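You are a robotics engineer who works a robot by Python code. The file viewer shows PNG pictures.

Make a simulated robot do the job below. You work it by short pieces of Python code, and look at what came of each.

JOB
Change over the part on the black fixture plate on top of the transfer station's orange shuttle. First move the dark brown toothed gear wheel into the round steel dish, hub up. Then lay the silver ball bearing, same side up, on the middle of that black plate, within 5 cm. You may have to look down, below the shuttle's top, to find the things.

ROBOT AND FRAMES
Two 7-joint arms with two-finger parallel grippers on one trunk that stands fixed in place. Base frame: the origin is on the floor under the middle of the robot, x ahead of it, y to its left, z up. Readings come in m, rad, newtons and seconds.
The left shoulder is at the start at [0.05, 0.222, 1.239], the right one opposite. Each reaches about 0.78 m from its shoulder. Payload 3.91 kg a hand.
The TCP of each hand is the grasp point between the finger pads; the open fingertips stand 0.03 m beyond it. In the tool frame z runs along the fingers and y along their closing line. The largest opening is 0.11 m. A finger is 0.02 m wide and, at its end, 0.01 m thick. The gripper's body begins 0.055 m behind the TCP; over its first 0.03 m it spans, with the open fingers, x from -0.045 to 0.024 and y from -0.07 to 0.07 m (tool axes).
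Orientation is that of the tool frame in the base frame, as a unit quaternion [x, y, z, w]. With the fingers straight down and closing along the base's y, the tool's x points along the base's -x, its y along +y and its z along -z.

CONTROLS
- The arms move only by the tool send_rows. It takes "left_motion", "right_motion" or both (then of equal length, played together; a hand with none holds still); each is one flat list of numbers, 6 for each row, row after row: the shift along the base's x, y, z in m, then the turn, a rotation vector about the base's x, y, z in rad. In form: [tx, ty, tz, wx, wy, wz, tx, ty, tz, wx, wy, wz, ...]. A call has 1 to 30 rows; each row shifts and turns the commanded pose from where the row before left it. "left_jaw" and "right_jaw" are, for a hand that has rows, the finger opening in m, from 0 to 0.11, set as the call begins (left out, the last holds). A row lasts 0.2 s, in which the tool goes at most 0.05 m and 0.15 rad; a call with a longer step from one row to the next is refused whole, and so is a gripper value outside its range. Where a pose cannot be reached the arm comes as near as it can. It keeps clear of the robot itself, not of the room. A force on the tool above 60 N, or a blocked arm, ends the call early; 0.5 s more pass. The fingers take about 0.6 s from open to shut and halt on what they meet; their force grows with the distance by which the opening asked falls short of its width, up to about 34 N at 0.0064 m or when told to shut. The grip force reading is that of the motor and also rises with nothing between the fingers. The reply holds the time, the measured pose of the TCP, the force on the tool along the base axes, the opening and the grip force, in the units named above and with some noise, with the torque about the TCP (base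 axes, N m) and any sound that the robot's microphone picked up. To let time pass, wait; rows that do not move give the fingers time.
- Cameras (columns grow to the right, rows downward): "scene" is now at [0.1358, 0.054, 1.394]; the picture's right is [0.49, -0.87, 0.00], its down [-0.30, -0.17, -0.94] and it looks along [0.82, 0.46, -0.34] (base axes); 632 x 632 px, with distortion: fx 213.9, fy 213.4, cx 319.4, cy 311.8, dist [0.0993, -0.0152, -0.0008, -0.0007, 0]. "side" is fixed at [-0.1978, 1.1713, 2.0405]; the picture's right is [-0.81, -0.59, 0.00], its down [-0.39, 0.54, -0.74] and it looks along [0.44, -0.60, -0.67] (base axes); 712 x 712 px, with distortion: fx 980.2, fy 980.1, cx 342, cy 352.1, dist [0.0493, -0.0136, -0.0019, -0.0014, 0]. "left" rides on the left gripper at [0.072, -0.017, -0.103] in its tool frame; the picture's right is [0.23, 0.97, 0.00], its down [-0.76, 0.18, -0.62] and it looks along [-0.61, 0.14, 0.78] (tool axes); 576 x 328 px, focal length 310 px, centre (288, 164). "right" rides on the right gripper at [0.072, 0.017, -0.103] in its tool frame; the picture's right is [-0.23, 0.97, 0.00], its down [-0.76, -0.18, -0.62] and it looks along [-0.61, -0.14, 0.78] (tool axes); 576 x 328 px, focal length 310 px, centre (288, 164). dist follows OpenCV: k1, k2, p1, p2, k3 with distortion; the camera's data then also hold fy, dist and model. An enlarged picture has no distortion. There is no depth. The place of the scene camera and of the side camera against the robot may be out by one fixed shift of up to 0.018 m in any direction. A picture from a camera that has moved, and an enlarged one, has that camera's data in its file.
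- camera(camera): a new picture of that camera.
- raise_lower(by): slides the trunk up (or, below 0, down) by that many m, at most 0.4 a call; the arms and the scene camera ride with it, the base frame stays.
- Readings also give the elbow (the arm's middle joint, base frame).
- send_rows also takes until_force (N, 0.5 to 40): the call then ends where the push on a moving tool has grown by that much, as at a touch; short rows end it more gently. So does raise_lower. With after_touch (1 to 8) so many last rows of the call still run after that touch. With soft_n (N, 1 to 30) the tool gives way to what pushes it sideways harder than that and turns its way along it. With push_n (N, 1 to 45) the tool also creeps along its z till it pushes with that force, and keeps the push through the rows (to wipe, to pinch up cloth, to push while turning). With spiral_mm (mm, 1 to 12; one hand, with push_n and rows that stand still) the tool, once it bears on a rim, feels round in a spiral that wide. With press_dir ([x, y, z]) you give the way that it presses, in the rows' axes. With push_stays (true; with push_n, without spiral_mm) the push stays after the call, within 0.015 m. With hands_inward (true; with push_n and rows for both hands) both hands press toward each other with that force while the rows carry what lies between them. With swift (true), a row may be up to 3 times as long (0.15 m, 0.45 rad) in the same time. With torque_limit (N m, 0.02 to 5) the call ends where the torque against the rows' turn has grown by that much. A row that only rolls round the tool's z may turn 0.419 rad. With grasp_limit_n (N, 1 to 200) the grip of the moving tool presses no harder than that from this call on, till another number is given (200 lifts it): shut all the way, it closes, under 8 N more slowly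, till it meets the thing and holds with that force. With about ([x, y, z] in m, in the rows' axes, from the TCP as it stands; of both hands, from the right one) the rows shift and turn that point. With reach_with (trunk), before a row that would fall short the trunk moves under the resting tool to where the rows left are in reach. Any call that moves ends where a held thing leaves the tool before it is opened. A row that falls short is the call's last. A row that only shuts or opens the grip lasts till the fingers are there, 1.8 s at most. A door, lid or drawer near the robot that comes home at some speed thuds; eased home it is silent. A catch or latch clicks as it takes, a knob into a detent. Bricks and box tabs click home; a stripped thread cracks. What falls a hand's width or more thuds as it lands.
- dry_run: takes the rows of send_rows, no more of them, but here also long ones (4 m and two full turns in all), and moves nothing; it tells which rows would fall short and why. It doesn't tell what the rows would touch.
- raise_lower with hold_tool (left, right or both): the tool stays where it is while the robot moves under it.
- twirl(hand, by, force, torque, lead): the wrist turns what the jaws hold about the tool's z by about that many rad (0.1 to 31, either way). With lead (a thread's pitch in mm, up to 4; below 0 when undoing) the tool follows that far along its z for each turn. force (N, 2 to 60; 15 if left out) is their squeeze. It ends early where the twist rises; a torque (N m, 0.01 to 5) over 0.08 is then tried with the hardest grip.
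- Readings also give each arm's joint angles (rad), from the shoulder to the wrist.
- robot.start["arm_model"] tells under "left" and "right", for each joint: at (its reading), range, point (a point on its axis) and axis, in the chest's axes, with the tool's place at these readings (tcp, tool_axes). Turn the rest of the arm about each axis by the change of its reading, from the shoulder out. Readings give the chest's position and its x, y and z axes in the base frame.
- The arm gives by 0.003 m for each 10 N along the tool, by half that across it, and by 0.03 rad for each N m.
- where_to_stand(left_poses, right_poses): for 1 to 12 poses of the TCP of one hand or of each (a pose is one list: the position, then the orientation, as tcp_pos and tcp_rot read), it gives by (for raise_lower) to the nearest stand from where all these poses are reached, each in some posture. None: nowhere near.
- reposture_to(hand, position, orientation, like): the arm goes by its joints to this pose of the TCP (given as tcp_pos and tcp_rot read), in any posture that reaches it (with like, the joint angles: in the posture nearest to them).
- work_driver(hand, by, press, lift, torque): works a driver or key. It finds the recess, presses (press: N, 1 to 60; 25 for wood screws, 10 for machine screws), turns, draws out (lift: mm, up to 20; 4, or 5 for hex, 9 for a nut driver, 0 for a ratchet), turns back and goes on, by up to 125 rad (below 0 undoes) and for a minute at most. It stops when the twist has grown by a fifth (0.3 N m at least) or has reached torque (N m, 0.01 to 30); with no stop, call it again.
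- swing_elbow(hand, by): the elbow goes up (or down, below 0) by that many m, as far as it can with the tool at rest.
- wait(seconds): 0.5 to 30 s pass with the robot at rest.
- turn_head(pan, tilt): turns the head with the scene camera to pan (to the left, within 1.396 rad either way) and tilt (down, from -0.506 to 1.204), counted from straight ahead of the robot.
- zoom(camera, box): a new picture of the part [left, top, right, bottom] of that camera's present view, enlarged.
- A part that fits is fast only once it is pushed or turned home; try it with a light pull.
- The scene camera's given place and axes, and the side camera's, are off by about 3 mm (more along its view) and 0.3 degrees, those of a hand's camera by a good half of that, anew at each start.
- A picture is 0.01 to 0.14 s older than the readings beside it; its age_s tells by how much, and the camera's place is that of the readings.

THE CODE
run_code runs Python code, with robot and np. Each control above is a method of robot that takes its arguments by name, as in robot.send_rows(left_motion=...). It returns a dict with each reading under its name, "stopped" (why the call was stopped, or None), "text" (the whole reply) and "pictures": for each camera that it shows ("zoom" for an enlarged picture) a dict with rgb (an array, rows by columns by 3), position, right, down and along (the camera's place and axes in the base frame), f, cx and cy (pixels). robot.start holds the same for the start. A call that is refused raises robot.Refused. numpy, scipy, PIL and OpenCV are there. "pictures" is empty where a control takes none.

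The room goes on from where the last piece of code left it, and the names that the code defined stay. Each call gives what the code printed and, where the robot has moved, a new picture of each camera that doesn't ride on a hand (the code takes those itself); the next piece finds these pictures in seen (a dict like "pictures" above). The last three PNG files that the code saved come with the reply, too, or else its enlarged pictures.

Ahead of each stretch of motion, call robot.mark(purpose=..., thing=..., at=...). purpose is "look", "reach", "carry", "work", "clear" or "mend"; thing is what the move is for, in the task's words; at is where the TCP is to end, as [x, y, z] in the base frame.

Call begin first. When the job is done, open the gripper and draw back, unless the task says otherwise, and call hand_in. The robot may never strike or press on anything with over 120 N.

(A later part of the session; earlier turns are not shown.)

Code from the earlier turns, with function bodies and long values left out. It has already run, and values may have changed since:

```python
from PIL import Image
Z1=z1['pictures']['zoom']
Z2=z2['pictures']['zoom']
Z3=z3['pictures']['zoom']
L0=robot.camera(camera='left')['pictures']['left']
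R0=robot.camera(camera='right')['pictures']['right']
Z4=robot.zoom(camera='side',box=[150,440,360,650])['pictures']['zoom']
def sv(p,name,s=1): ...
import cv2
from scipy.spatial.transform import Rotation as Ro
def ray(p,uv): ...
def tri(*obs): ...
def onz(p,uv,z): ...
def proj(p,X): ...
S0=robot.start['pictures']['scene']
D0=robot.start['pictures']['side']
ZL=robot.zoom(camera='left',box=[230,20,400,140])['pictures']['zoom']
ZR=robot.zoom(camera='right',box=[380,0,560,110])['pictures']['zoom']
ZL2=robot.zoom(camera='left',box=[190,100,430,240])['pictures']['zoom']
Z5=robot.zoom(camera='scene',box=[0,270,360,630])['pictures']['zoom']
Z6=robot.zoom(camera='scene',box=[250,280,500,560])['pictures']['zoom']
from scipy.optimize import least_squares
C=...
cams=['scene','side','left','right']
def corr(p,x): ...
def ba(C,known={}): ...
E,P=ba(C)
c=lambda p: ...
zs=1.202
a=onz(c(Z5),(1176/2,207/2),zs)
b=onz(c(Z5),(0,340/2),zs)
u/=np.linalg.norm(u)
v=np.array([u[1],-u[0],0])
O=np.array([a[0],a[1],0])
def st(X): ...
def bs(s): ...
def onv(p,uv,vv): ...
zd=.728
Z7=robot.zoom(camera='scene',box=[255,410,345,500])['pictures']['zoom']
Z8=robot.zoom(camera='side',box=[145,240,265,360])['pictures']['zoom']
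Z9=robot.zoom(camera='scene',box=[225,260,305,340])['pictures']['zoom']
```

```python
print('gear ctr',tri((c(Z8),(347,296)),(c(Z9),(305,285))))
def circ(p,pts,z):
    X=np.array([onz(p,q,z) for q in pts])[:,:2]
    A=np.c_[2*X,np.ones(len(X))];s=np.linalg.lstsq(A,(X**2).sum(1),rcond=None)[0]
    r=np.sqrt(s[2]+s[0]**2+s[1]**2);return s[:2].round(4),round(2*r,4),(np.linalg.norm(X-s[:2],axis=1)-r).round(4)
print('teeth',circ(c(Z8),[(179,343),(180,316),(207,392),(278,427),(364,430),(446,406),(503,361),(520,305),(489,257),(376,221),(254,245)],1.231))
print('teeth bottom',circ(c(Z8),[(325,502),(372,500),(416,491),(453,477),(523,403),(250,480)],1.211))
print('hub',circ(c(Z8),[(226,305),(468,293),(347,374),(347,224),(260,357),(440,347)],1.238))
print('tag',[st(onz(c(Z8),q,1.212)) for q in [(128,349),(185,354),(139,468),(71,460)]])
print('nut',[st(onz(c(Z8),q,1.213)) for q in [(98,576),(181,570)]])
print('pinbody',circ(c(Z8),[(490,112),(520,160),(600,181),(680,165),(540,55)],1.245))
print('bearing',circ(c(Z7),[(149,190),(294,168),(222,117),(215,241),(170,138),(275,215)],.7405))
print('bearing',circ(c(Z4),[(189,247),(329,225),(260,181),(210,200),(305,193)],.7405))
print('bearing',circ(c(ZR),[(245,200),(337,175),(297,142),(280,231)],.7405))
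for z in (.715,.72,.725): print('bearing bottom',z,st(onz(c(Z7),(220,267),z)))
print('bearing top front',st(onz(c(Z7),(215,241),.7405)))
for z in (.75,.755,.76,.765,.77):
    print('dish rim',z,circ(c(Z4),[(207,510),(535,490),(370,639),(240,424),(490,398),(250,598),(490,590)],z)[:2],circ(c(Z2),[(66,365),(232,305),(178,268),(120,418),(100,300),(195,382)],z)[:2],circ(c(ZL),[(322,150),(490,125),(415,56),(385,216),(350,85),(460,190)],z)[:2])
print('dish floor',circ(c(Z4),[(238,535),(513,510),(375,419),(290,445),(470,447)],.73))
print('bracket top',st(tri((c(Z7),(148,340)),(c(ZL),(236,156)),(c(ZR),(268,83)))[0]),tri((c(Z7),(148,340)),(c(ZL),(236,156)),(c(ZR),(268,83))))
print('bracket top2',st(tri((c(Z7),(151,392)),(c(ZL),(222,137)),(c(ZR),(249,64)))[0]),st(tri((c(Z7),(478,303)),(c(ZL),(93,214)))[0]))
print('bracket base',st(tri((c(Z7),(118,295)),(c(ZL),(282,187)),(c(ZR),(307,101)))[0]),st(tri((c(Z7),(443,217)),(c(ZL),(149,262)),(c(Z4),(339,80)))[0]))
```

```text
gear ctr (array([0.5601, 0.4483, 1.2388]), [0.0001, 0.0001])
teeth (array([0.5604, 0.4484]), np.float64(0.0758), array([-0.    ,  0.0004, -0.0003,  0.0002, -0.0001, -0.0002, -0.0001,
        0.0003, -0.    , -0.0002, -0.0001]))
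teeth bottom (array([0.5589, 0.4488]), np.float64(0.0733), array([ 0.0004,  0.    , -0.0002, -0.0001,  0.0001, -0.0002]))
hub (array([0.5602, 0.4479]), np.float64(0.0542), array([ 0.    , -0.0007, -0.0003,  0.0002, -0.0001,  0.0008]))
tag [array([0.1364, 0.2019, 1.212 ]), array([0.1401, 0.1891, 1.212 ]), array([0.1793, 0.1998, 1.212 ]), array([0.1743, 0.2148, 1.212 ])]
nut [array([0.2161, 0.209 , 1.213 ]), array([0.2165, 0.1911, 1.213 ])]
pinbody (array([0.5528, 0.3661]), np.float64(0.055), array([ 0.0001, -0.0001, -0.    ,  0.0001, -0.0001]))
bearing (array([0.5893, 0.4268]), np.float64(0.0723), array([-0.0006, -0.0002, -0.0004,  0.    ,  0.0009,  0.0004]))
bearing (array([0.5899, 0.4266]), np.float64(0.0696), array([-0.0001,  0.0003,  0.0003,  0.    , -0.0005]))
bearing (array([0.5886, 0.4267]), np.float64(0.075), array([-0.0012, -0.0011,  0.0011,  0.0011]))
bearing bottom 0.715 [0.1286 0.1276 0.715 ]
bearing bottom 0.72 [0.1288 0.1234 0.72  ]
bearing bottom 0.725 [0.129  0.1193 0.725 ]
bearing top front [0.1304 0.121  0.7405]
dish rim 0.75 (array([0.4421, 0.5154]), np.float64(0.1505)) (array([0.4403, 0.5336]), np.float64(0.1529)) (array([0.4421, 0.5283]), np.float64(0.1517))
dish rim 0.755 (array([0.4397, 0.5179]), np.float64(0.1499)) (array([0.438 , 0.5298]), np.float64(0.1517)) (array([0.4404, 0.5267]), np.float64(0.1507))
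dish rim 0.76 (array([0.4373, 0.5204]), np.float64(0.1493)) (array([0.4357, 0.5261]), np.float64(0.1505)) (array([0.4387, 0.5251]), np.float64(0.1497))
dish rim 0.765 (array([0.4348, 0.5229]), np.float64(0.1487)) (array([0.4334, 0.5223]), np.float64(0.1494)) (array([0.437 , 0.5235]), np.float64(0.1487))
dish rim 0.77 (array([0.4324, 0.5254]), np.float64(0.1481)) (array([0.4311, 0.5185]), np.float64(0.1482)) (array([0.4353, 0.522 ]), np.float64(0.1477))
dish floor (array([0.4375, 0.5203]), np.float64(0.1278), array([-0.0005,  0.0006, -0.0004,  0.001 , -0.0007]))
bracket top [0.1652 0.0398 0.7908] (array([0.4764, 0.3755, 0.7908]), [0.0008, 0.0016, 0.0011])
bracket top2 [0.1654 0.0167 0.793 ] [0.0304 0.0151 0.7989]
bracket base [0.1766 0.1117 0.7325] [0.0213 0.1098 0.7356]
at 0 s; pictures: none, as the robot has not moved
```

```python
Za=robot.zoom(camera='side',box=[520,0,670,150])['pictures']['zoom'];Za['cam']='side'
Zb=robot.zoom(camera='side',box=[380,20,640,280])['pictures']['zoom'];Zb['cam']='side'
def Rt(yaw,tilt):
    y_,t=np.radians([yaw,tilt]);h=np.array([np.cos(y_),np.sin(y_),0]);Y=np.array([-h[1],h[0],0]);Z=h*np.sin(t)-np.array([0,0,np.cos(t)])
    return Ro.from_matrix(np.stack([np.cross(Y,Z),Y,Z],1))
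AM=robot.start['arm_model']['left']
def fk(q,chest=(0,0,1.24)):
    T=np.eye(4);pts=[]
    for i in range(7):
        p=np.array(AM['point'][i]);ax=np.array(AM['axis'][i]);ax=ax/np.linalg.norm(ax)
        pts.append(T[:3,:3]@p+T[:3,3])
        R=Ro.from_rotvec(ax*(q[i]-AM['at'][i])).as_matrix();A=np.eye(4);A[:3,:3]=R;A[:3,3]=p-R@p;T=T@A
    return T[:3,:3]@np.array(AM['tcp'])+T[:3,3]+chest,Ro.from_matrix(T[:3,:3]@np.array(AM['tool_axes']).T),np.array(pts)+chest
lo,hi=np.array(AM['range']).T
def ik(p,R,q0,cz=1.24):
    def r(q):
        a,b,_=fk(q,(0,0,cz));return np.r_[(a-p)*100,(b*R.inv()).as_rotvec()*20,(q-q0)*.1]
    s=least_squares(r,np.clip(q0,lo+1e-4,hi-1e-4),bounds=(lo,hi));return s.x,np.linalg.norm(s.fun[:6])
G=np.array([.560,.4484,1.2265])
Rg=Rt(50,14);Tg=G-Rg.apply([0,0,.019]);print('Tg',Tg)
q=np.array(AM['at'])
for n,p,R,cz in [('pre',Tg+[-.015,-.018,.09],Rg,1.24),('grasp',Tg,Rg,1.24),('lift',Tg+[-.01,0,.08],Rg,1.24),('out',bs([.26,-.13,1.31]),Rg,1.24),('down',bs([.27,-.12,.89]),Rg,.92),('overdish',bs([.299,.11,.83]),Rg,.92),('dish',bs([.299,.11,.76]),Rg,.92),('bear',bs([.123,.151,.755]),Rg,.92)]:
    q,e=ik(p,R,q,cz);pts=fk(q,(0,0,cz))[2];print(n,p.round(3),q.round(2),round(e,3),'elbow',st(pts[3]),'wrist',st(pts[5]))
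im=Za['rgb'].copy()
tp=np.array(robot.start['right_tcp_pos']);Rr=Ro.from_quat(robot.start['right_tcp_rot'])
for t in [(.072,.017,-.103),(0,.06,.03),(0,0,-.135),(.024,.07,-.055),(-.045,.07,-.055)]:
    x,y=proj(c(Za),tp+Rr.apply(t))[0];cv2.circle(im,(int(x),int(y)),4,(255,0,0),-1)
sv(im,'za.png');print(Za['f'],np.linalg.norm(tp-Za['position']))
im=Zb['rgb'].copy()
tp=np.array(robot.start['left_tcp_pos']);Rr=Ro.from_quat(robot.start['left_tcp_rot'])
for t in [(.01,.065,.03),(-.01,.065,.03),(.01,-.055,.03),(-.01,-.055,.03),(0,0,-.19),(.024,.07,-.055),(-.045,.07,-.055)]:
    x,y=proj(c(Zb),tp+Rr.apply(t))[0];cv2.circle(im,(int(x),int(y)),2,(255,0,0),-1)
sv(im,'zb.png')
```

```text
Tg [0.55704542 0.44487886 1.24493562]
pre [0.542 0.427 1.335] [-0.82  2.57  0.92  0.67 -1.23  1.77 -2.33] 0.007 elbow [ 0.3224 -0.1271  1.4074] wrist [0.1515 0.0768 1.5193]
grasp [0.557 0.445 1.245] [-0.91  2.43  0.89  0.88 -1.26  1.58 -2.24] 0.0 elbow [ 0.3482 -0.1062  1.3752] wrist [0.1538 0.1002 1.4293]
lift [0.547 0.445 1.325] [-0.86  2.56  0.91  0.6  -1.24  1.75 -2.39] 0.001 elbow [ 0.3184 -0.1225  1.3995] wrist [0.1608 0.093  1.5093]
out [0.289 0.324 1.31 ] [-0.22  1.99  1.02  2.06 -1.05  2.01 -1.46] 0.001 elbow [ 0.5156 -0.1578  1.3705] wrist [ 0.2555 -0.1757  1.4944]
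down [0.289 0.339 0.89 ] [-0.31  1.75  0.91  2.31 -1.28  1.91 -1.42] 0.0 elbow [ 0.5382 -0.1455  0.9817] wrist [ 0.2656 -0.1658  1.0744]
overdish [0.433 0.52  0.83 ] [-0.63  1.84  0.73  1.53 -1.56  1.53 -2.13] 0.001 elbow [ 0.5097 -0.1261  0.9858] wrist [0.2946 0.0642 1.0144]
dish [0.433 0.52  0.76 ] [-0.75  1.8   0.67  1.58 -1.61  1.35 -2.08] 0.0 elbow [ 0.5123 -0.1237  0.9684] wrist [0.2946 0.0642 0.9444]
bear [0.585 0.423 0.755] [-1.15  2.46  0.73  1.   -1.2   1.18 -2.1 ] 0.002 elbow [ 0.3238 -0.0873  1.0037] wrist [0.1186 0.1052 0.9394]
4678.7 1.3961606426196091
at 0 s; pictures: za.png, zb.png
```

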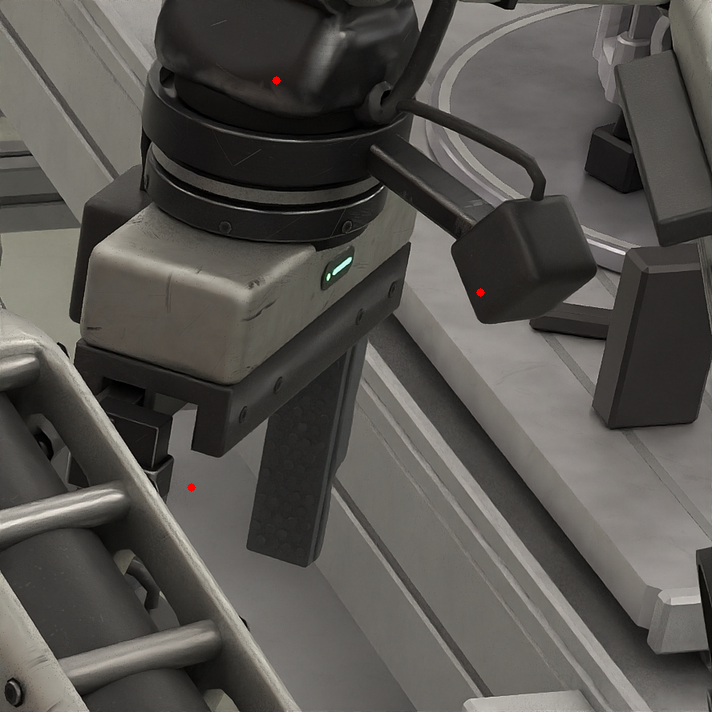

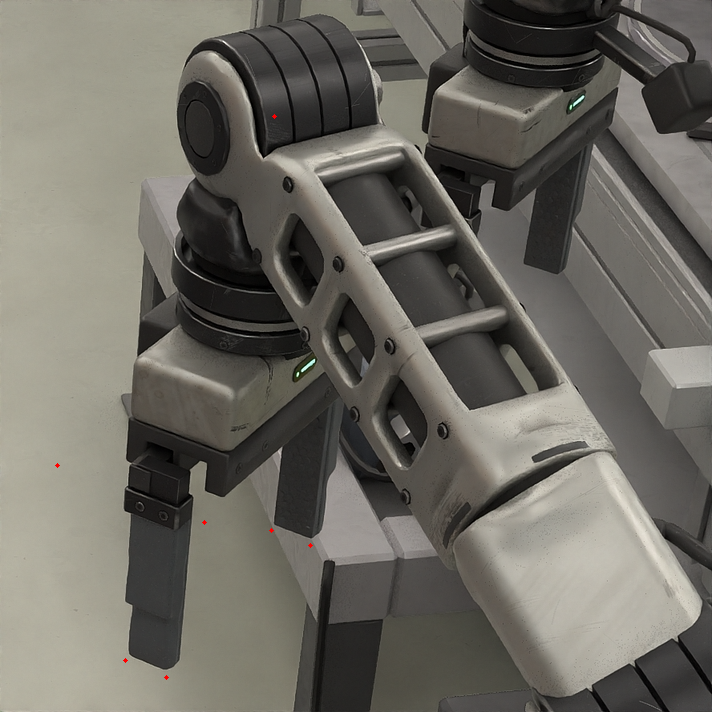

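```python
from scipy.spatial.transform import Slerp
from math import comb
last=robot.start
def pose(r=None):
    r=r or last;return np.array(r['left_tcp_pos']),Ro.from_quat(r['left_tcp_rot'])
cmd=[np.array([0.2602,0.3079,1.3985]),Ro.from_quat([0,1,0,0])]
def bez(ctrl,R1,n,p0=None,R0_=None,rend=1.0):
    p0=cmd[0] if p0 is None else p0;R0_=cmd[1] if R0_ is None else R0_
    Pc=np.array([p0]+[np.array(x,float) for x in ctrl]);m=len(Pc)-1
    tt=np.linspace(0,1,400);B=np.array([[comb(m,k)*t**k*(1-t)**(m-k) for k in range(m+1)] for t in tt])@Pc
    sl=np.r_[0,np.cumsum(np.linalg.norm(np.diff(B,axis=0),axis=1))]
    t=np.linspace(0,1,n+1);s=.8*(3*t**2-2*t**3)+.2*t
    ps=np.stack([np.interp(s*sl[-1],sl,B[:,k]) for k in range(3)],1)
    tr=np.clip(t/rend,0,1);sr=.8*(3*tr**2-2*tr**3)+.2*tr
    Rs=Slerp([0,1],Ro.concatenate([R0_,R1]))(np.clip(sr,0,1))
    return ps,Rs
def rows(path):
    ps,Rs=path
    return [float(x) for i in range(len(ps)-1) for x in np.r_[ps[i+1]-ps[i],(Rs[i+1]*Rs[i].inv()).as_rotvec()]]
def show(r):
    print('stopped',r['stopped'])
    for k in ['clock','left_tcp_pos','left_tcp_rot','left_ft_force','left_ft_torque','left_opening','left_gripper_force','left_joint angles','chest position']: print(k,r.get(k))
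    print('tcp st',st(r['left_tcp_pos']),'elbow st',st(r['left_elbow']))
    print([l for l in r['text'].split('\n') if not l.startswith(('left_','right_','chest','clock','head'))])
def go(path,**kw):
    global last
    last=robot.send_rows(left_motion=rows(path),**kw)
    cmd[:]=[path[0][-1],path[1][-1]] if not last['stopped'] else pose()
    show(last);return last
def box(x,y,z,d=.005):
    g=[np.linspace(a,b,max(2,int((b-a)/d)+1)) for a,b in (x,y,z)];return np.stack(np.meshgrid(*g),-1).reshape(-1,3)
def hand(op):
    h=op/2
    return {'fing':np.vstack([box((-.01,.01),(h,h+.011),(0.005,.03)),box((-.01,.01),(-h-.011,-h),(0.005,.03)),box((-.012,.012),(h,h+.017),(-.055,.005)),box((-.012,.012),(-h-.017,-h),(-.055,.005))]),
     'body':np.vstack([box((-.045,.024),(-.07,.07),(-.12,-.055),.007),box((-.045,.045),(-.045,.045),(-.235,-.12),.015)]),'cam':box((.058,.103),(-.038,.002),(-.135,-.091))}
def sdb(S,lo_,hi_):
    d=np.maximum(np.array(lo_)-S,S-np.array(hi_));return np.linalg.norm(np.maximum(d,0),axis=1)+np.minimum(d.max(1),0)
def sdc(X,cxy,r,z0,z1):
    d=np.c_[np.linalg.norm(X[:,:2]-np.array(cxy)[:2],axis=1)-r,np.maximum(z0-X[:,2],X[:,2]-z1)];return np.linalg.norm(np.maximum(d,0),axis=1)+np.minimum(d.max(1),0)
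def obst(X):
    S=np.c_[(X-O)@u,(X-O)@v,X[:,2]];o={}
    for n in ('pinN','pinL','pinR'): o[n]=min(sdc(X,P[n],.0275,1.21,1.246).min(),sdc(X,P[n],.009,1.21,1.281).min(),sdc(X,P[n],.043,1.21,1.222).min())
    o['shuttle']=min(sdb(S,(0,0,1.125),(.8,.38,1.202)).min(),sdb(S,(.38,0,1.09),(.8,.38,1.2)).min(),sdb(S,(.48,0,1.02),(.8,.38,1.2)).min(),sdb(S,(.55,0,.75),(.8,.38,1.2)).min())
    o['plate']=sdb(S,(.014,.03,1.2),(.302,.35,1.211)).min()
    o['bracket']=min(sdb(S,(.028,.012,.72),(.168,.045,.80)).min(),sdb(S,(.028,.012,.72),(.168,.075,.775)).min(),sdb(S,(.02,0,.72),(.178,.112,.745)).min())
    o['deck']=sdb(S,(-.3,-.11,.5),(1,1,.722)).min()
    return o
def clear(path,op,extra=None):
    H=hand(op)
    if extra is not None: H['load']=extra
    best={}
    for i,(p,R) in enumerate(zip(*path)):
        for hn,h in H.items():
            for k,d in obst(R.apply(h)+p).items():
                if k not in best or d<best[k][0]: best[k]=(round(float(d),3),hn,i)
    print({k:x for k,x in best.items() if x[0]<.12})
Rg=Rt(54,14);Tg=G-Rg.apply([0,0,.019]);Tpre=Tg-Rg.apply([0,0,.075])
p1=bez([bs([.2,.11,1.38]),Tpre],Rg,14)
clear(p1,.1);p2=bez([Tg],Rg,6,Tpre,Rg);clear(p2,.1)
print(robot.dry_run(left_motion=rows(p1)+rows(p2))['text'])
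```

```text
{'pinN': (0.032, 'fing', 12), 'pinL': (0.115, 'fing', 14), 'shuttle': (0.084, 'fing', 14), 'plate': (0.075, 'fing', 14)}
{'pinN': (0.018, 'fing', 5), 'pinL': (0.074, 'fing', 6), 'pinR': (0.098, 'fing', 6), 'shuttle': (0.011, 'fing', 6), 'plate': (0.002, 'fing', 6)}
every row is in reach
at 0 s; pictures: scene, side
```

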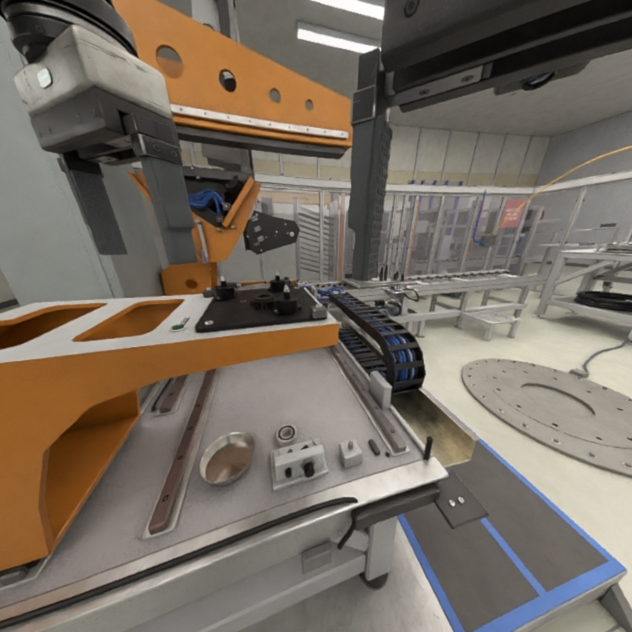

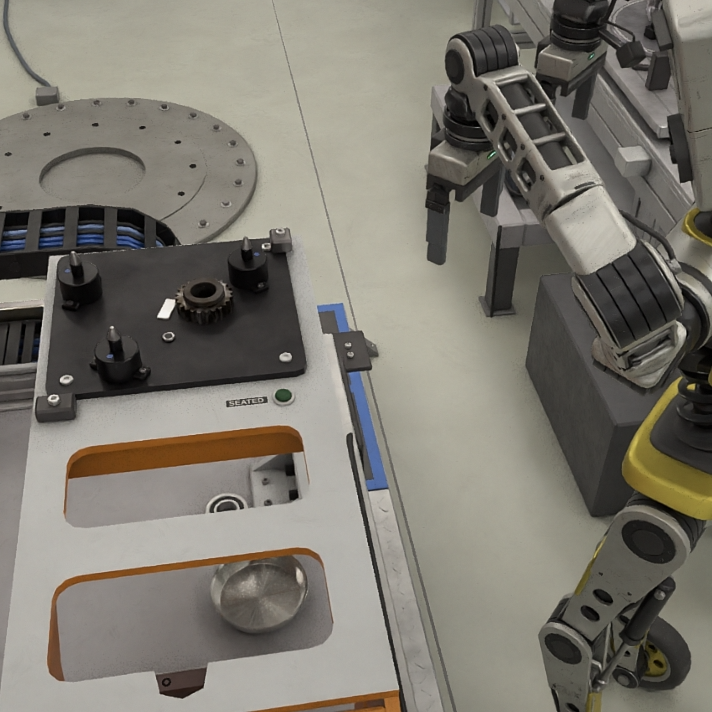

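```python
robot.mark(purpose='reach',thing='dark brown toothed gear wheel',at=Tg.round(4).tolist())
go(p1,left_jaw=0.1)
L1=robot.camera(camera='left')['pictures']['left'];L1['cam']='left'
def ring(cx,cy,z,d,n=48): a=np.linspace(0,2*np.pi,n,endpoint=False);return np.c_[cx+d/2*np.cos(a),cy+d/2*np.sin(a),np.full(n,z)]
def over(p,X,name,s=2):
    im=np.array(Image.fromarray(p['rgb']).resize((p['rgb'].shape[1]*s,p['rgb'].shape[0]*s),Image.LANCZOS))
    for x,y in proj(c(p),X)*s:
        if abs(x)<1e4 and abs(y)<1e4: cv2.circle(im,(int(round(x)),int(round(y))),2,(255,0,0),-1)
    sv(im,name)
over(L1,np.vstack([ring(.56,.4484,1.231,.0755),ring(.56,.4484,1.2385,.054),[P[n] for n in ('pinN','nut','gear','boltNL')]]),'l1.png')
```

```text
stopped None
clock 3.5
left_tcp_pos [0.5463, 0.4302, 1.3198]
left_tcp_rot [-0.451, 0.884, 0.056, 0.109]
left_ft_force [0.1, 0.2, 0.7]
left_ft_torque [0.01, -0.01, -0.05]
left_opening 0.1003
left_gripper_force 0.1
left_joint angles [-0.84, 2.559, 0.901, 0.693, -1.23, 1.742, -2.253]
chest position [-0.0, 0.0, 1.24]
tcp st [0.1553 0.128  1.3198] elbow st [ 0.3213 -0.128   1.4002]
["left joints allow a turn about the tool's z of: [0.698, -5.236]", 'trunk travel left (down, up): [-0.481, 0.001]']
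at 4 s; pictures: scene, side, l1.png
```

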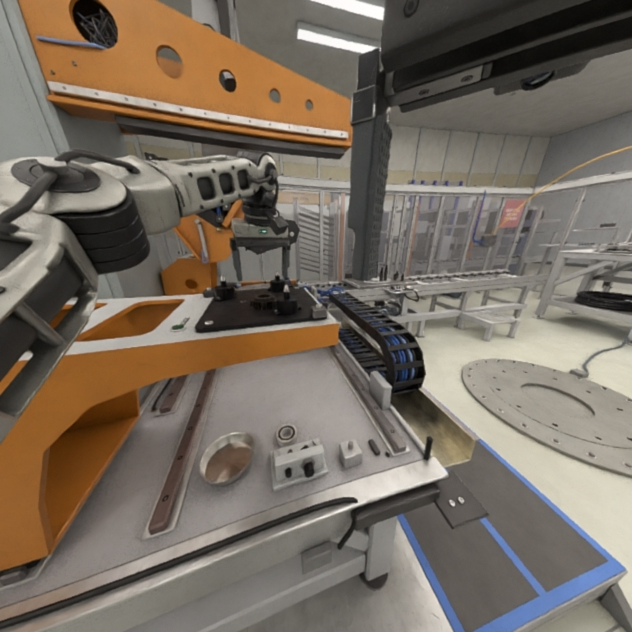

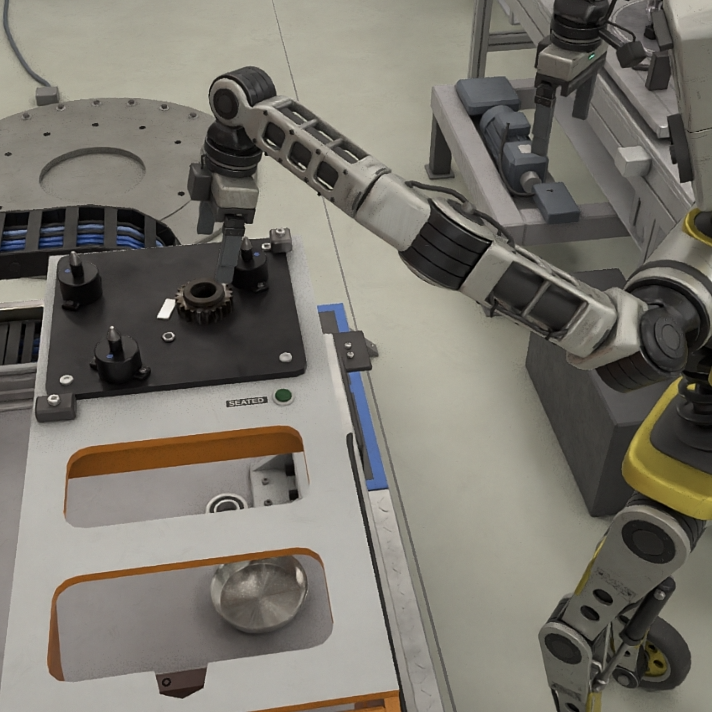

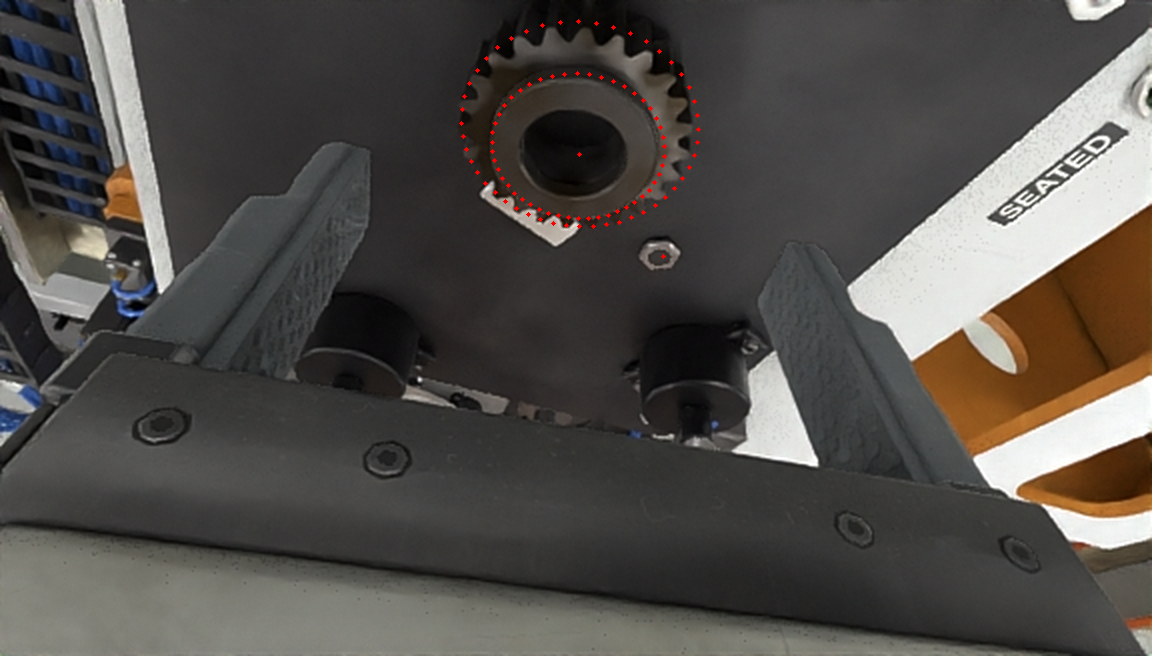

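```python
C['gear']=[(Z8,(347,296)),(Z9,(305,285)),(L1,(573.5/2,154.5/2))]
C['nut']=[(Z8,(138,568)),(Z9,(143,322)),(L1,(659/2,257/2))]
C['tagA']=[(Z8,(71,460)),(L1,(556/2,246/2))]
C['tagB']=[(Z8,(128,349)),(L1,(481/2,195/2))]
C['footL']=[(Z3,(266,473)),(Z1,(136,289)),(L1,(750/2,346/2))]
E,P=ba(C)
for n in P: print(n,P[n].round(4),st(P[n]))
Zc=robot.zoom(camera='scene',box=[215,215,325,325])['pictures']['zoom'];Zc['cam']='scene'
Zd=robot.zoom(camera='side',box=[140,180,300,340])['pictures']['zoom'];Zd['cam']='side'
tp,Rr=pose()
tips=tp+Rr.apply([(x,y,.03) for x in (-.01,.01) for y in (-.06,-.05,.05,.06)])
over(Zc,tips,'zc.png');over(Zd,tips,'zd.png');over(L1,tips,'l1.png')
```

```text
cost 6.952978380018239 shift [ 0.0091 -0.0077  0.0031]
[[ 0.0007  0.0002 -0.0001 -0.001   0.0024  0.0041]
 [-0.0003 -0.0002 -0.0011 -0.0009  0.0002 -0.002 ]
 [ 0.0001 -0.0005 -0.0004  0.0008 -0.0007 -0.0015]
 [ 0.0003  0.0004  0.0004 -0.0024  0.0011  0.0016]]
pinN [0.5545 0.3672 1.2787] [0.1045 0.0898 1.2787]
pinR [0.7147 0.5273 1.2777] [0.1068 0.3162 1.2777]
pinL [0.5632 0.6041 1.2781] [0.2677 0.2618 1.2781]
gear [0.5617 0.4494 1.2375] [0.1582 0.1524 1.2375]
boltNL [0.4101 0.4666 1.2143] [0.2766 0.0562 1.2143]
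clampR [0.5655 0.2831 1.2371] [0.0368 0.0388 1.2371]
clampL [0.5752 0.6968 1.2255] [0.3254 0.3352 1.2255]
nut [0.5562 0.526  1.2139] [0.2168 0.2021 1.2139]
bearing [0.5903 0.4276 0.7383] [0.1227 0.1575 0.7383]
dish [0.4376 0.5244 0.7313] [0.2987 0.1163 0.7313]
peg [0.6287 0.2063 0.7807] [-0.0623  0.0301  0.7807]
bb1 [0.5779 0.3416 0.7433] [0.0699 0.0885 0.7433]
bb2 [0.5439 0.3759 0.7421] [0.1182 0.0883 0.7421]
tagA [0.5956 0.5066 1.2117] [0.1753 0.2166 1.2117]
tagB [0.6124 0.4708 1.2122] [0.1381 0.2036 1.2122]
footL [0.5319 0.5948 1.2194] [0.283  0.2329 1.2194]
at 4 s; pictures: zc.png, zd.png, l1.png
```

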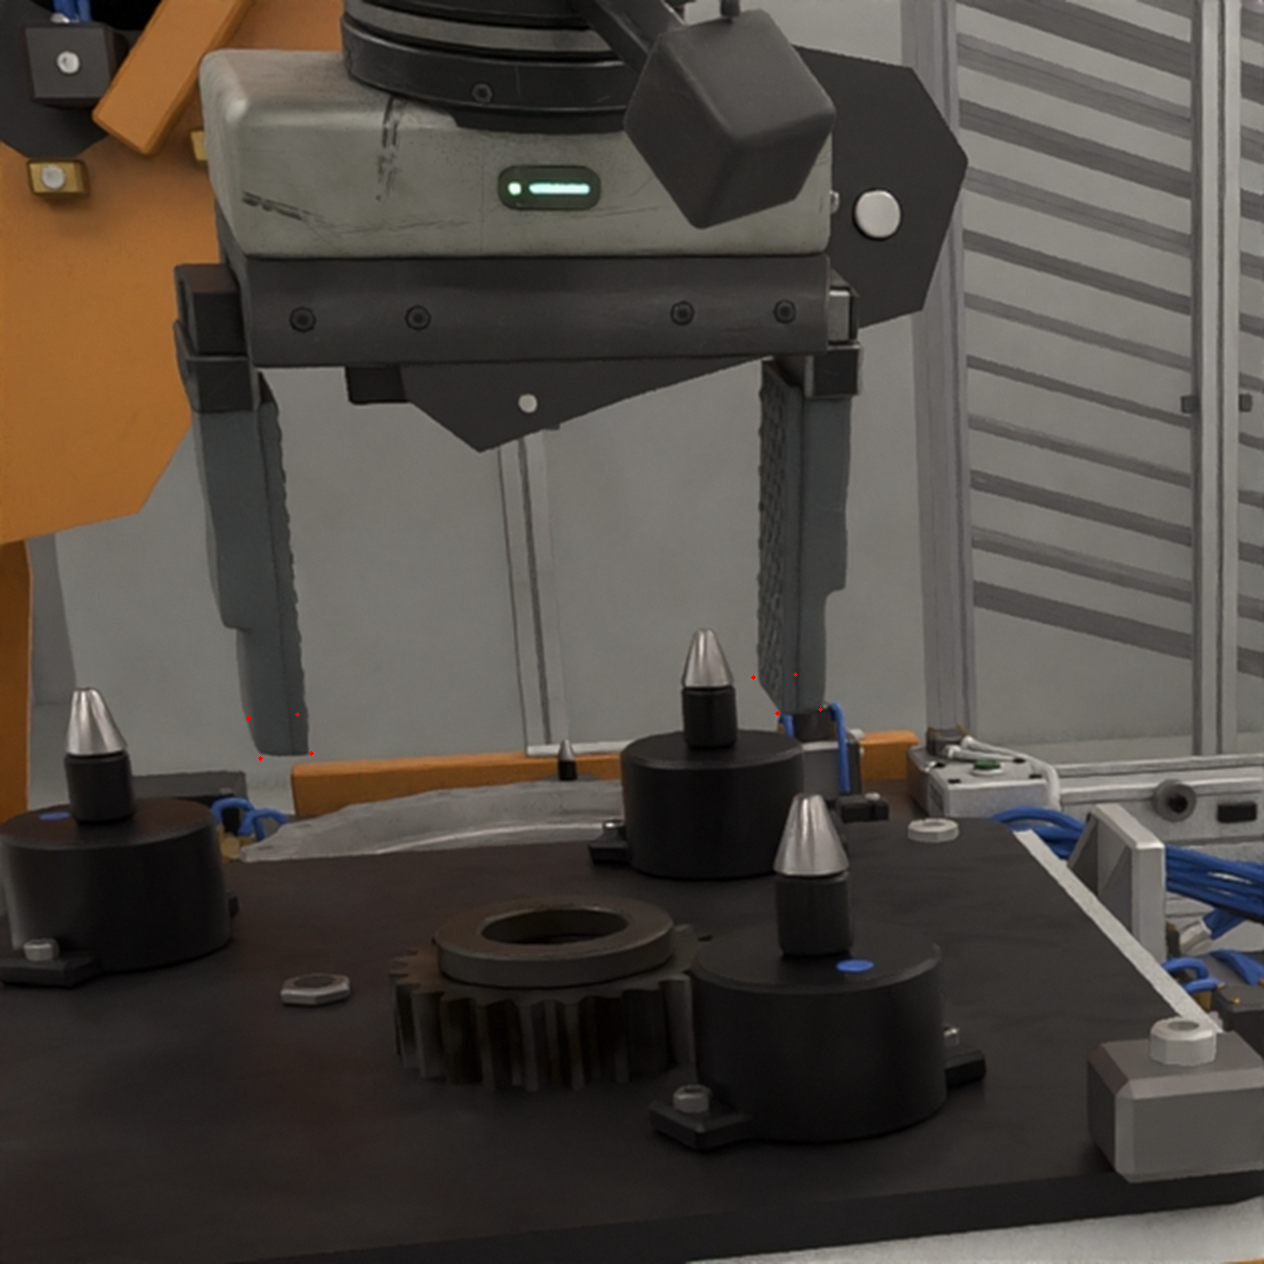

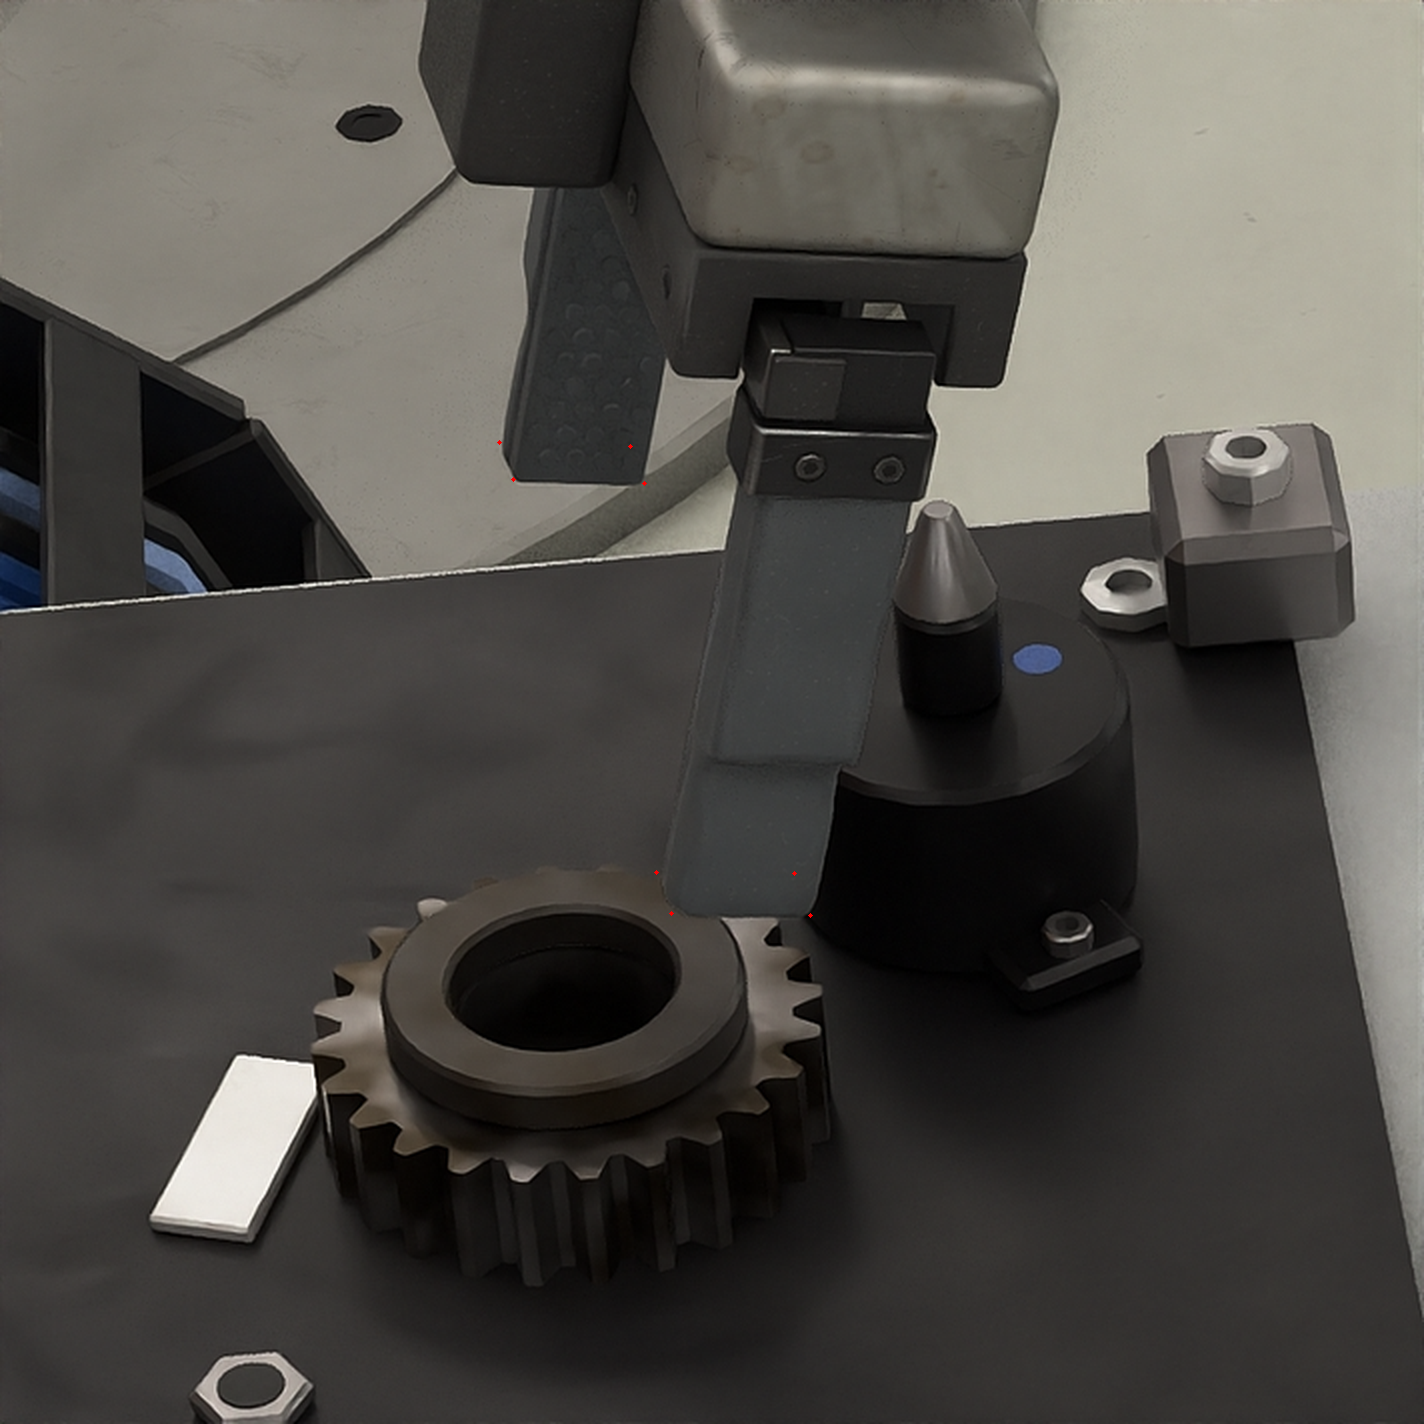

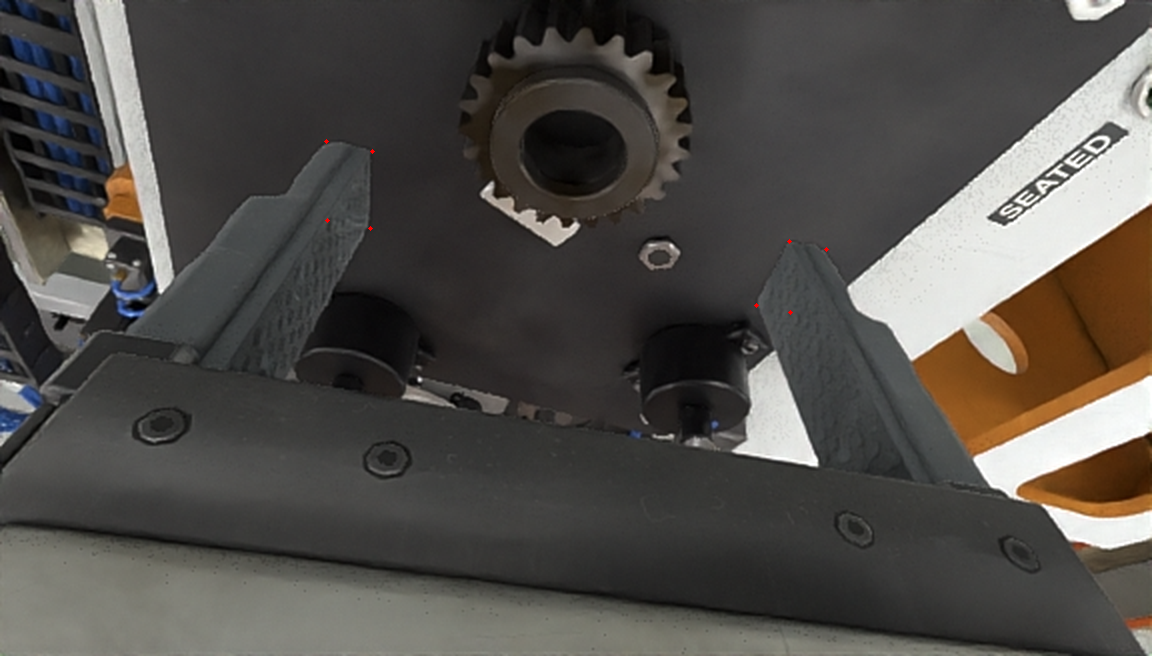

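```python
cmd[0]=pose()[0]
G=np.array([.5617,.4494,1.221]);Tg=G-Rg.apply([0,0,.0238]);print(Tg)
p2=bez([Tg],Rg,7);clear(p2,.1)
robot.mark(purpose='reach',thing='dark brown toothed gear wheel',at=Tg.round(4).tolist())
r=go(p2)
if not r['stopped'] and np.linalg.norm(r['left_ft_force'])<5:
    last=robot.send_rows(left_motion=[0]*6,left_jaw=0.0);show(last)
Tgrasp=pose()
L2=robot.camera(camera='left')['pictures']['left'];L2['cam']='left';sv(L2,'l2.png',2)
Zd=robot.zoom(camera='side',box=[140,200,300,360])['pictures']['zoom'];Zd['cam']='side';sv(Zd,'zd.png')
```

```text
[0.55831568 0.44474189 1.24409304]
{'pinN': (0.017, 'fing', 5), 'pinL': (0.075, 'fing', 7), 'pinR': (0.1, 'fing', 7), 'shuttle': (0.011, 'fing', 7), 'plate': (0.002, 'fing', 7)}
stopped None
clock 5.2
left_tcp_pos [0.5542, 0.44, 1.2618]
left_tcp_rot [-0.448, 0.884, 0.034, 0.131]
left_ft_force [-8.3, -1.9, 29.7]
left_ft_torque [-0.76, -1.37, -0.34]
left_opening 0.0992
left_gripper_force 0.0
left_joint angles [-0.871, 2.433, 0.871, 0.888, -1.234, 1.552, -2.176]
chest position [-0.0049, -0.0034, 1.2393]
tcp st [0.1568 0.1405 1.2618] elbow st [ 0.3528 -0.1095  1.3805]
["left joints allow a turn about the tool's z of: [0.698, -5.236]", 'trunk travel left (down, up): [-0.481, 0.001]']
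at 5 s; pictures: scene, side, l2.png, zd.png
```

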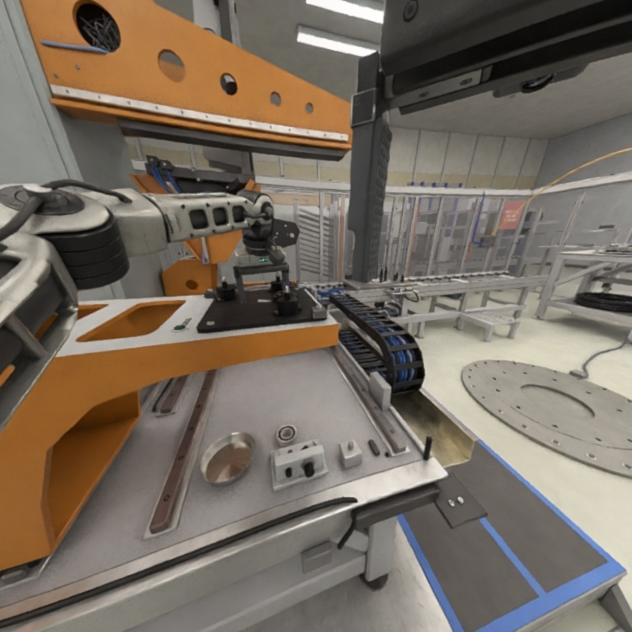

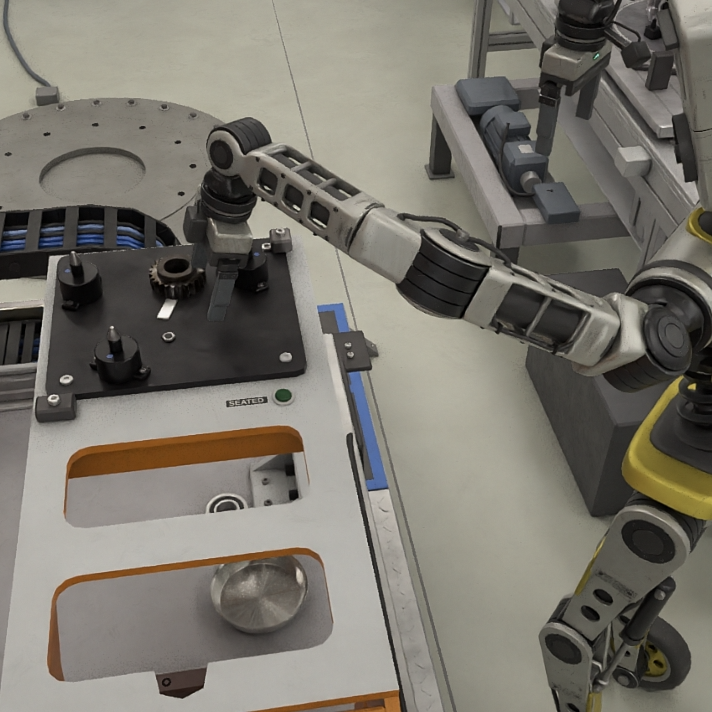

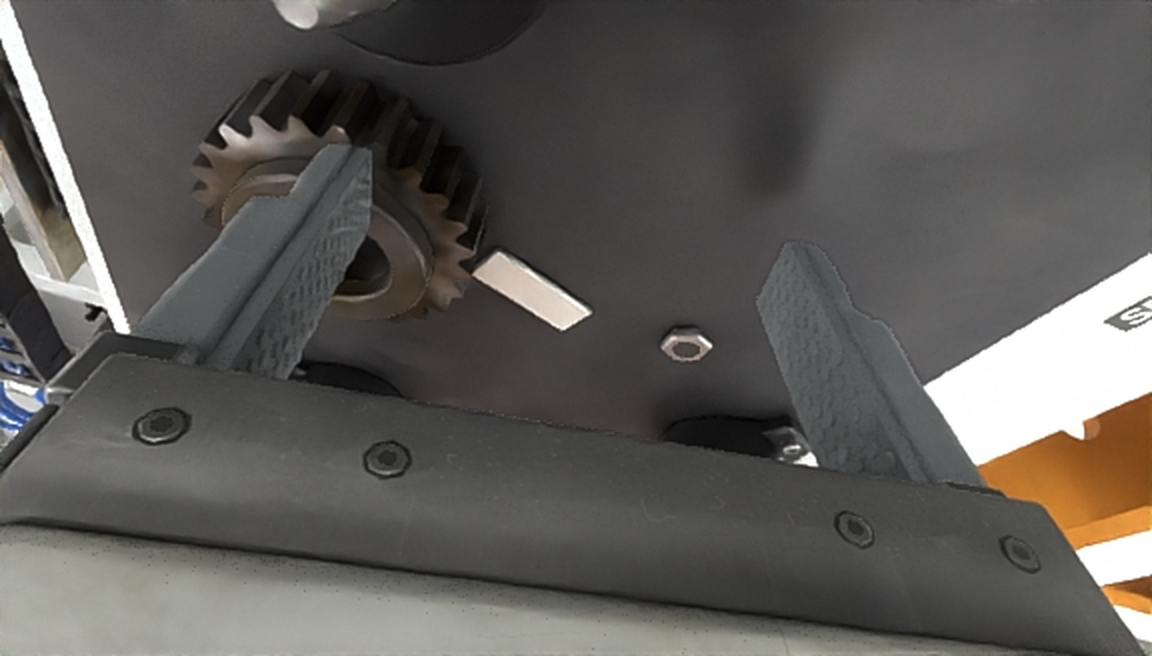

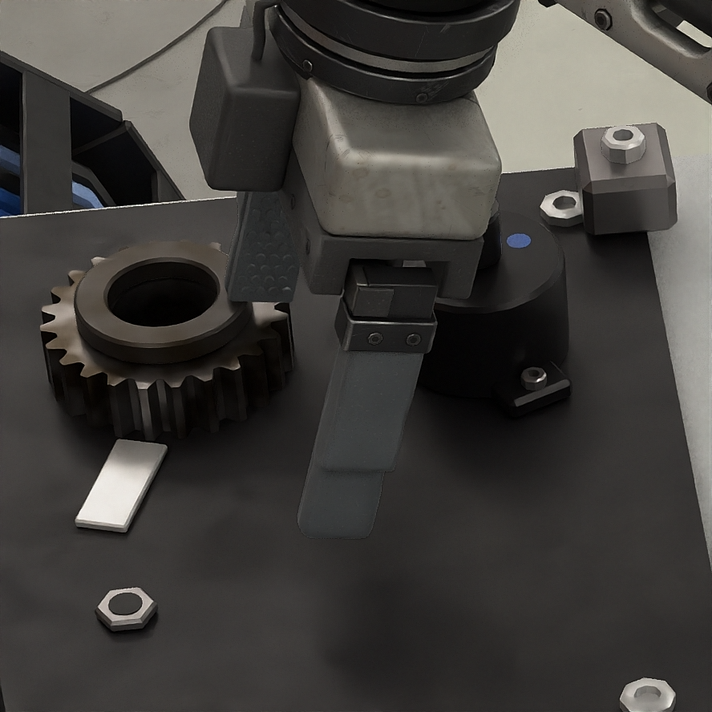

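```python
g2=onz(c(Zd),(163,291),1.2375);print(g2,st(g2))
print(circ(c(Zd),[(41,328),(62,365),(114,385),(161,389),(234,374),(288,320),(218,243),(73,258)],1.230))
q0=np.array(last['left_joint angles'])
print('max reach',max(np.linalg.norm(fk(np.r_[q0[:3],e,q0[4:]])[2][5]-[.05,.2222,1.24]) for e in np.linspace(.035,.5,10)))
for yaw in (5,15,25,60):
  for tilt in (20,24):
    R=Rt(yaw,tilt);T=np.array([g2[0],g2[1],1.222])-R.apply([0,0,.0235]);w=T-R.apply([0,0,.19])
    print(yaw,tilt,round(np.linalg.norm(w-[.05,.2222,1.24]),3),end=' ');clear(([T],[R]),.1)
```

```text
[0.6274 0.4311 1.2375] [0.0992 0.1865 1.2375]
(array([0.628 , 0.4314]), np.float64(0.078), array([-0.0016, -0.0003, -0.0006,  0.0002,  0.0014, -0.    , -0.0019,
        0.0026]))
max reach 0.5869703408385027
5 20 0.574 {'pinN': (0.021, 'body', 0), 'pinL': (0.073, 'fing', 0), 'pinR': (0.045, 'fing', 0), 'shuttle': (0.01, 'fing', 0), 'plate': (0.001, 'fing', 0)}
5 24 0.559 {'pinN': (0.016, 'body', 0), 'pinL': (0.073, 'fing', 0), 'pinR': (0.045, 'fing', 0), 'shuttle': (0.01, 'fing', 0), 'plate': (0.001, 'fing', 0)}
15 20 0.571 {'pinN': (0.026, 'cam', 0), 'pinL': (0.075, 'fing', 0), 'pinR': (0.055, 'fing', 0), 'shuttle': (0.01, 'fing', 0), 'plate': (0.001, 'fing', 0)}
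15 24 0.556 {'pinN': (0.022, 'cam', 0), 'pinL': (0.075, 'fing', 0), 'pinR': (0.055, 'fing', 0), 'shuttle': (0.01, 'fing', 0), 'plate': (0.001, 'fing', 0)}
25 20 0.571 {'pinN': (0.024, 'cam', 0), 'pinL': (0.077, 'fing', 0), 'pinR': (0.065, 'fing', 0), 'shuttle': (0.01, 'fing', 0), 'plate': (0.001, 'fing', 0)}
25 24 0.557 {'pinN': (0.019, 'cam', 0), 'pinL': (0.078, 'fing', 0), 'pinR': (0.065, 'fing', 0), 'shuttle': (0.01, 'fing', 0), 'plate': (0.001, 'fing', 0)}
60 20 0.589 {'pinN': (0.034, 'cam', 0), 'pinL': (0.091, 'fing', 0), 'pinR': (0.075, 'fing', 0), 'shuttle': (0.01, 'fing', 0), 'plate': (0.001, 'fing', 0)}
60 24 0.578 {'pinN': (0.028, 'body', 0), 'pinL': (0.09, 'fing', 0), 'pinR': (0.074, 'fing', 0), 'shuttle': (0.01, 'fing', 0), 'plate': (0.001, 'fing', 0)}
at 5 s; pictures: none, as the robot has not moved
```

```python
Rg2=Rt(24,22);G=np.array([.6277,.4312,1.222]);Tg2=G-Rg2.apply([0,0,.0238]);Tpre=Tg2-Rg2.apply([0,0,.06])
p3=bez([cmd[0]+[-.006,-.008,.075],Tpre+[-.012,-.004,.018],Tpre],Rg2,10)
# hold the turn back till the finger is off the gear
t=np.clip((np.arange(11)-3)/7,0,1);p3=(p3[0],Slerp([0,1],Ro.concatenate([cmd[1],Rg2]))(np.clip(.8*(3*t**2-2*t**3)+.2*t,0,1)))
print(p3[0].round(3));clear(p3,.1)
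d=robot.dry_run(left_motion=rows(p3)+rows(bez([Tg2],Rg2,6,Tpre,Rg2)))['text'];print(d)
if d.startswith('every row'):
    robot.mark(purpose='mend',thing='dark brown toothed gear wheel',at=Tpre.round(4).tolist())
    go(p3)
    L3=robot.camera(camera='left')['pictures']['left'];L3['cam']='left'
    over(L3,np.vstack([ring(G[0],G[1],1.23,.0755),ring(G[0],G[1],1.2375,.054),[P[n] for n in ('pinN','nut','tagA','tagB')]]),'l3.png')
    Zd=robot.zoom(camera='side',box=[120,200,280,360])['pictures']['zoom'];Zd['cam']='side';sv(Zd,'zd.png')
    print(Tpre,Rg2.as_quat())
```

```text
[[0.558 0.445 1.244]
 [0.558 0.444 1.248]
 [0.558 0.443 1.257]
 [0.558 0.441 1.268]
 [0.559 0.439 1.28 ]
 [0.563 0.434 1.294]
 [0.569 0.429 1.305]
 [0.58  0.423 1.31 ]
 [0.59  0.419 1.308]
 [0.596 0.418 1.303]
 [0.599 0.418 1.3  ]]
{'pinN': (0.017, 'fing', 0), 'pinL': (0.075, 'fing', 0), 'pinR': (0.1, 'fing', 0), 'shuttle': (0.011, 'fing', 0), 'plate': (0.002, 'fing', 0)}
every row is in reach
stopped None
clock 7.6
left_tcp_pos [0.6002, 0.4184, 1.2967]
left_tcp_rot [-0.205, 0.96, 0.039, 0.188]
left_ft_force [-0.5, 0.1, 0.2]
left_ft_torque [0.02, -0.02, -0.02]
left_opening 0.0998
left_gripper_force 0.1
left_joint angles [-0.935, 2.536, 1.025, 0.703, -1.283, 1.511, -2.717]
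chest position [0.0003, -0.0013, 1.2386]
tcp st [0.1091 0.1582 1.2967] elbow st [ 0.3144 -0.1157  1.3802]
["left joints allow a turn about the tool's z of: [0.175, -5.585]", 'trunk travel left (down, up): [-0.481, 0.001]']
[0.59902195 0.41843171 1.29969801] [-0.20409177  0.96017627  0.03967142  0.18663936]
at 8 s; pictures: scene, side, l3.png, zd.png
```

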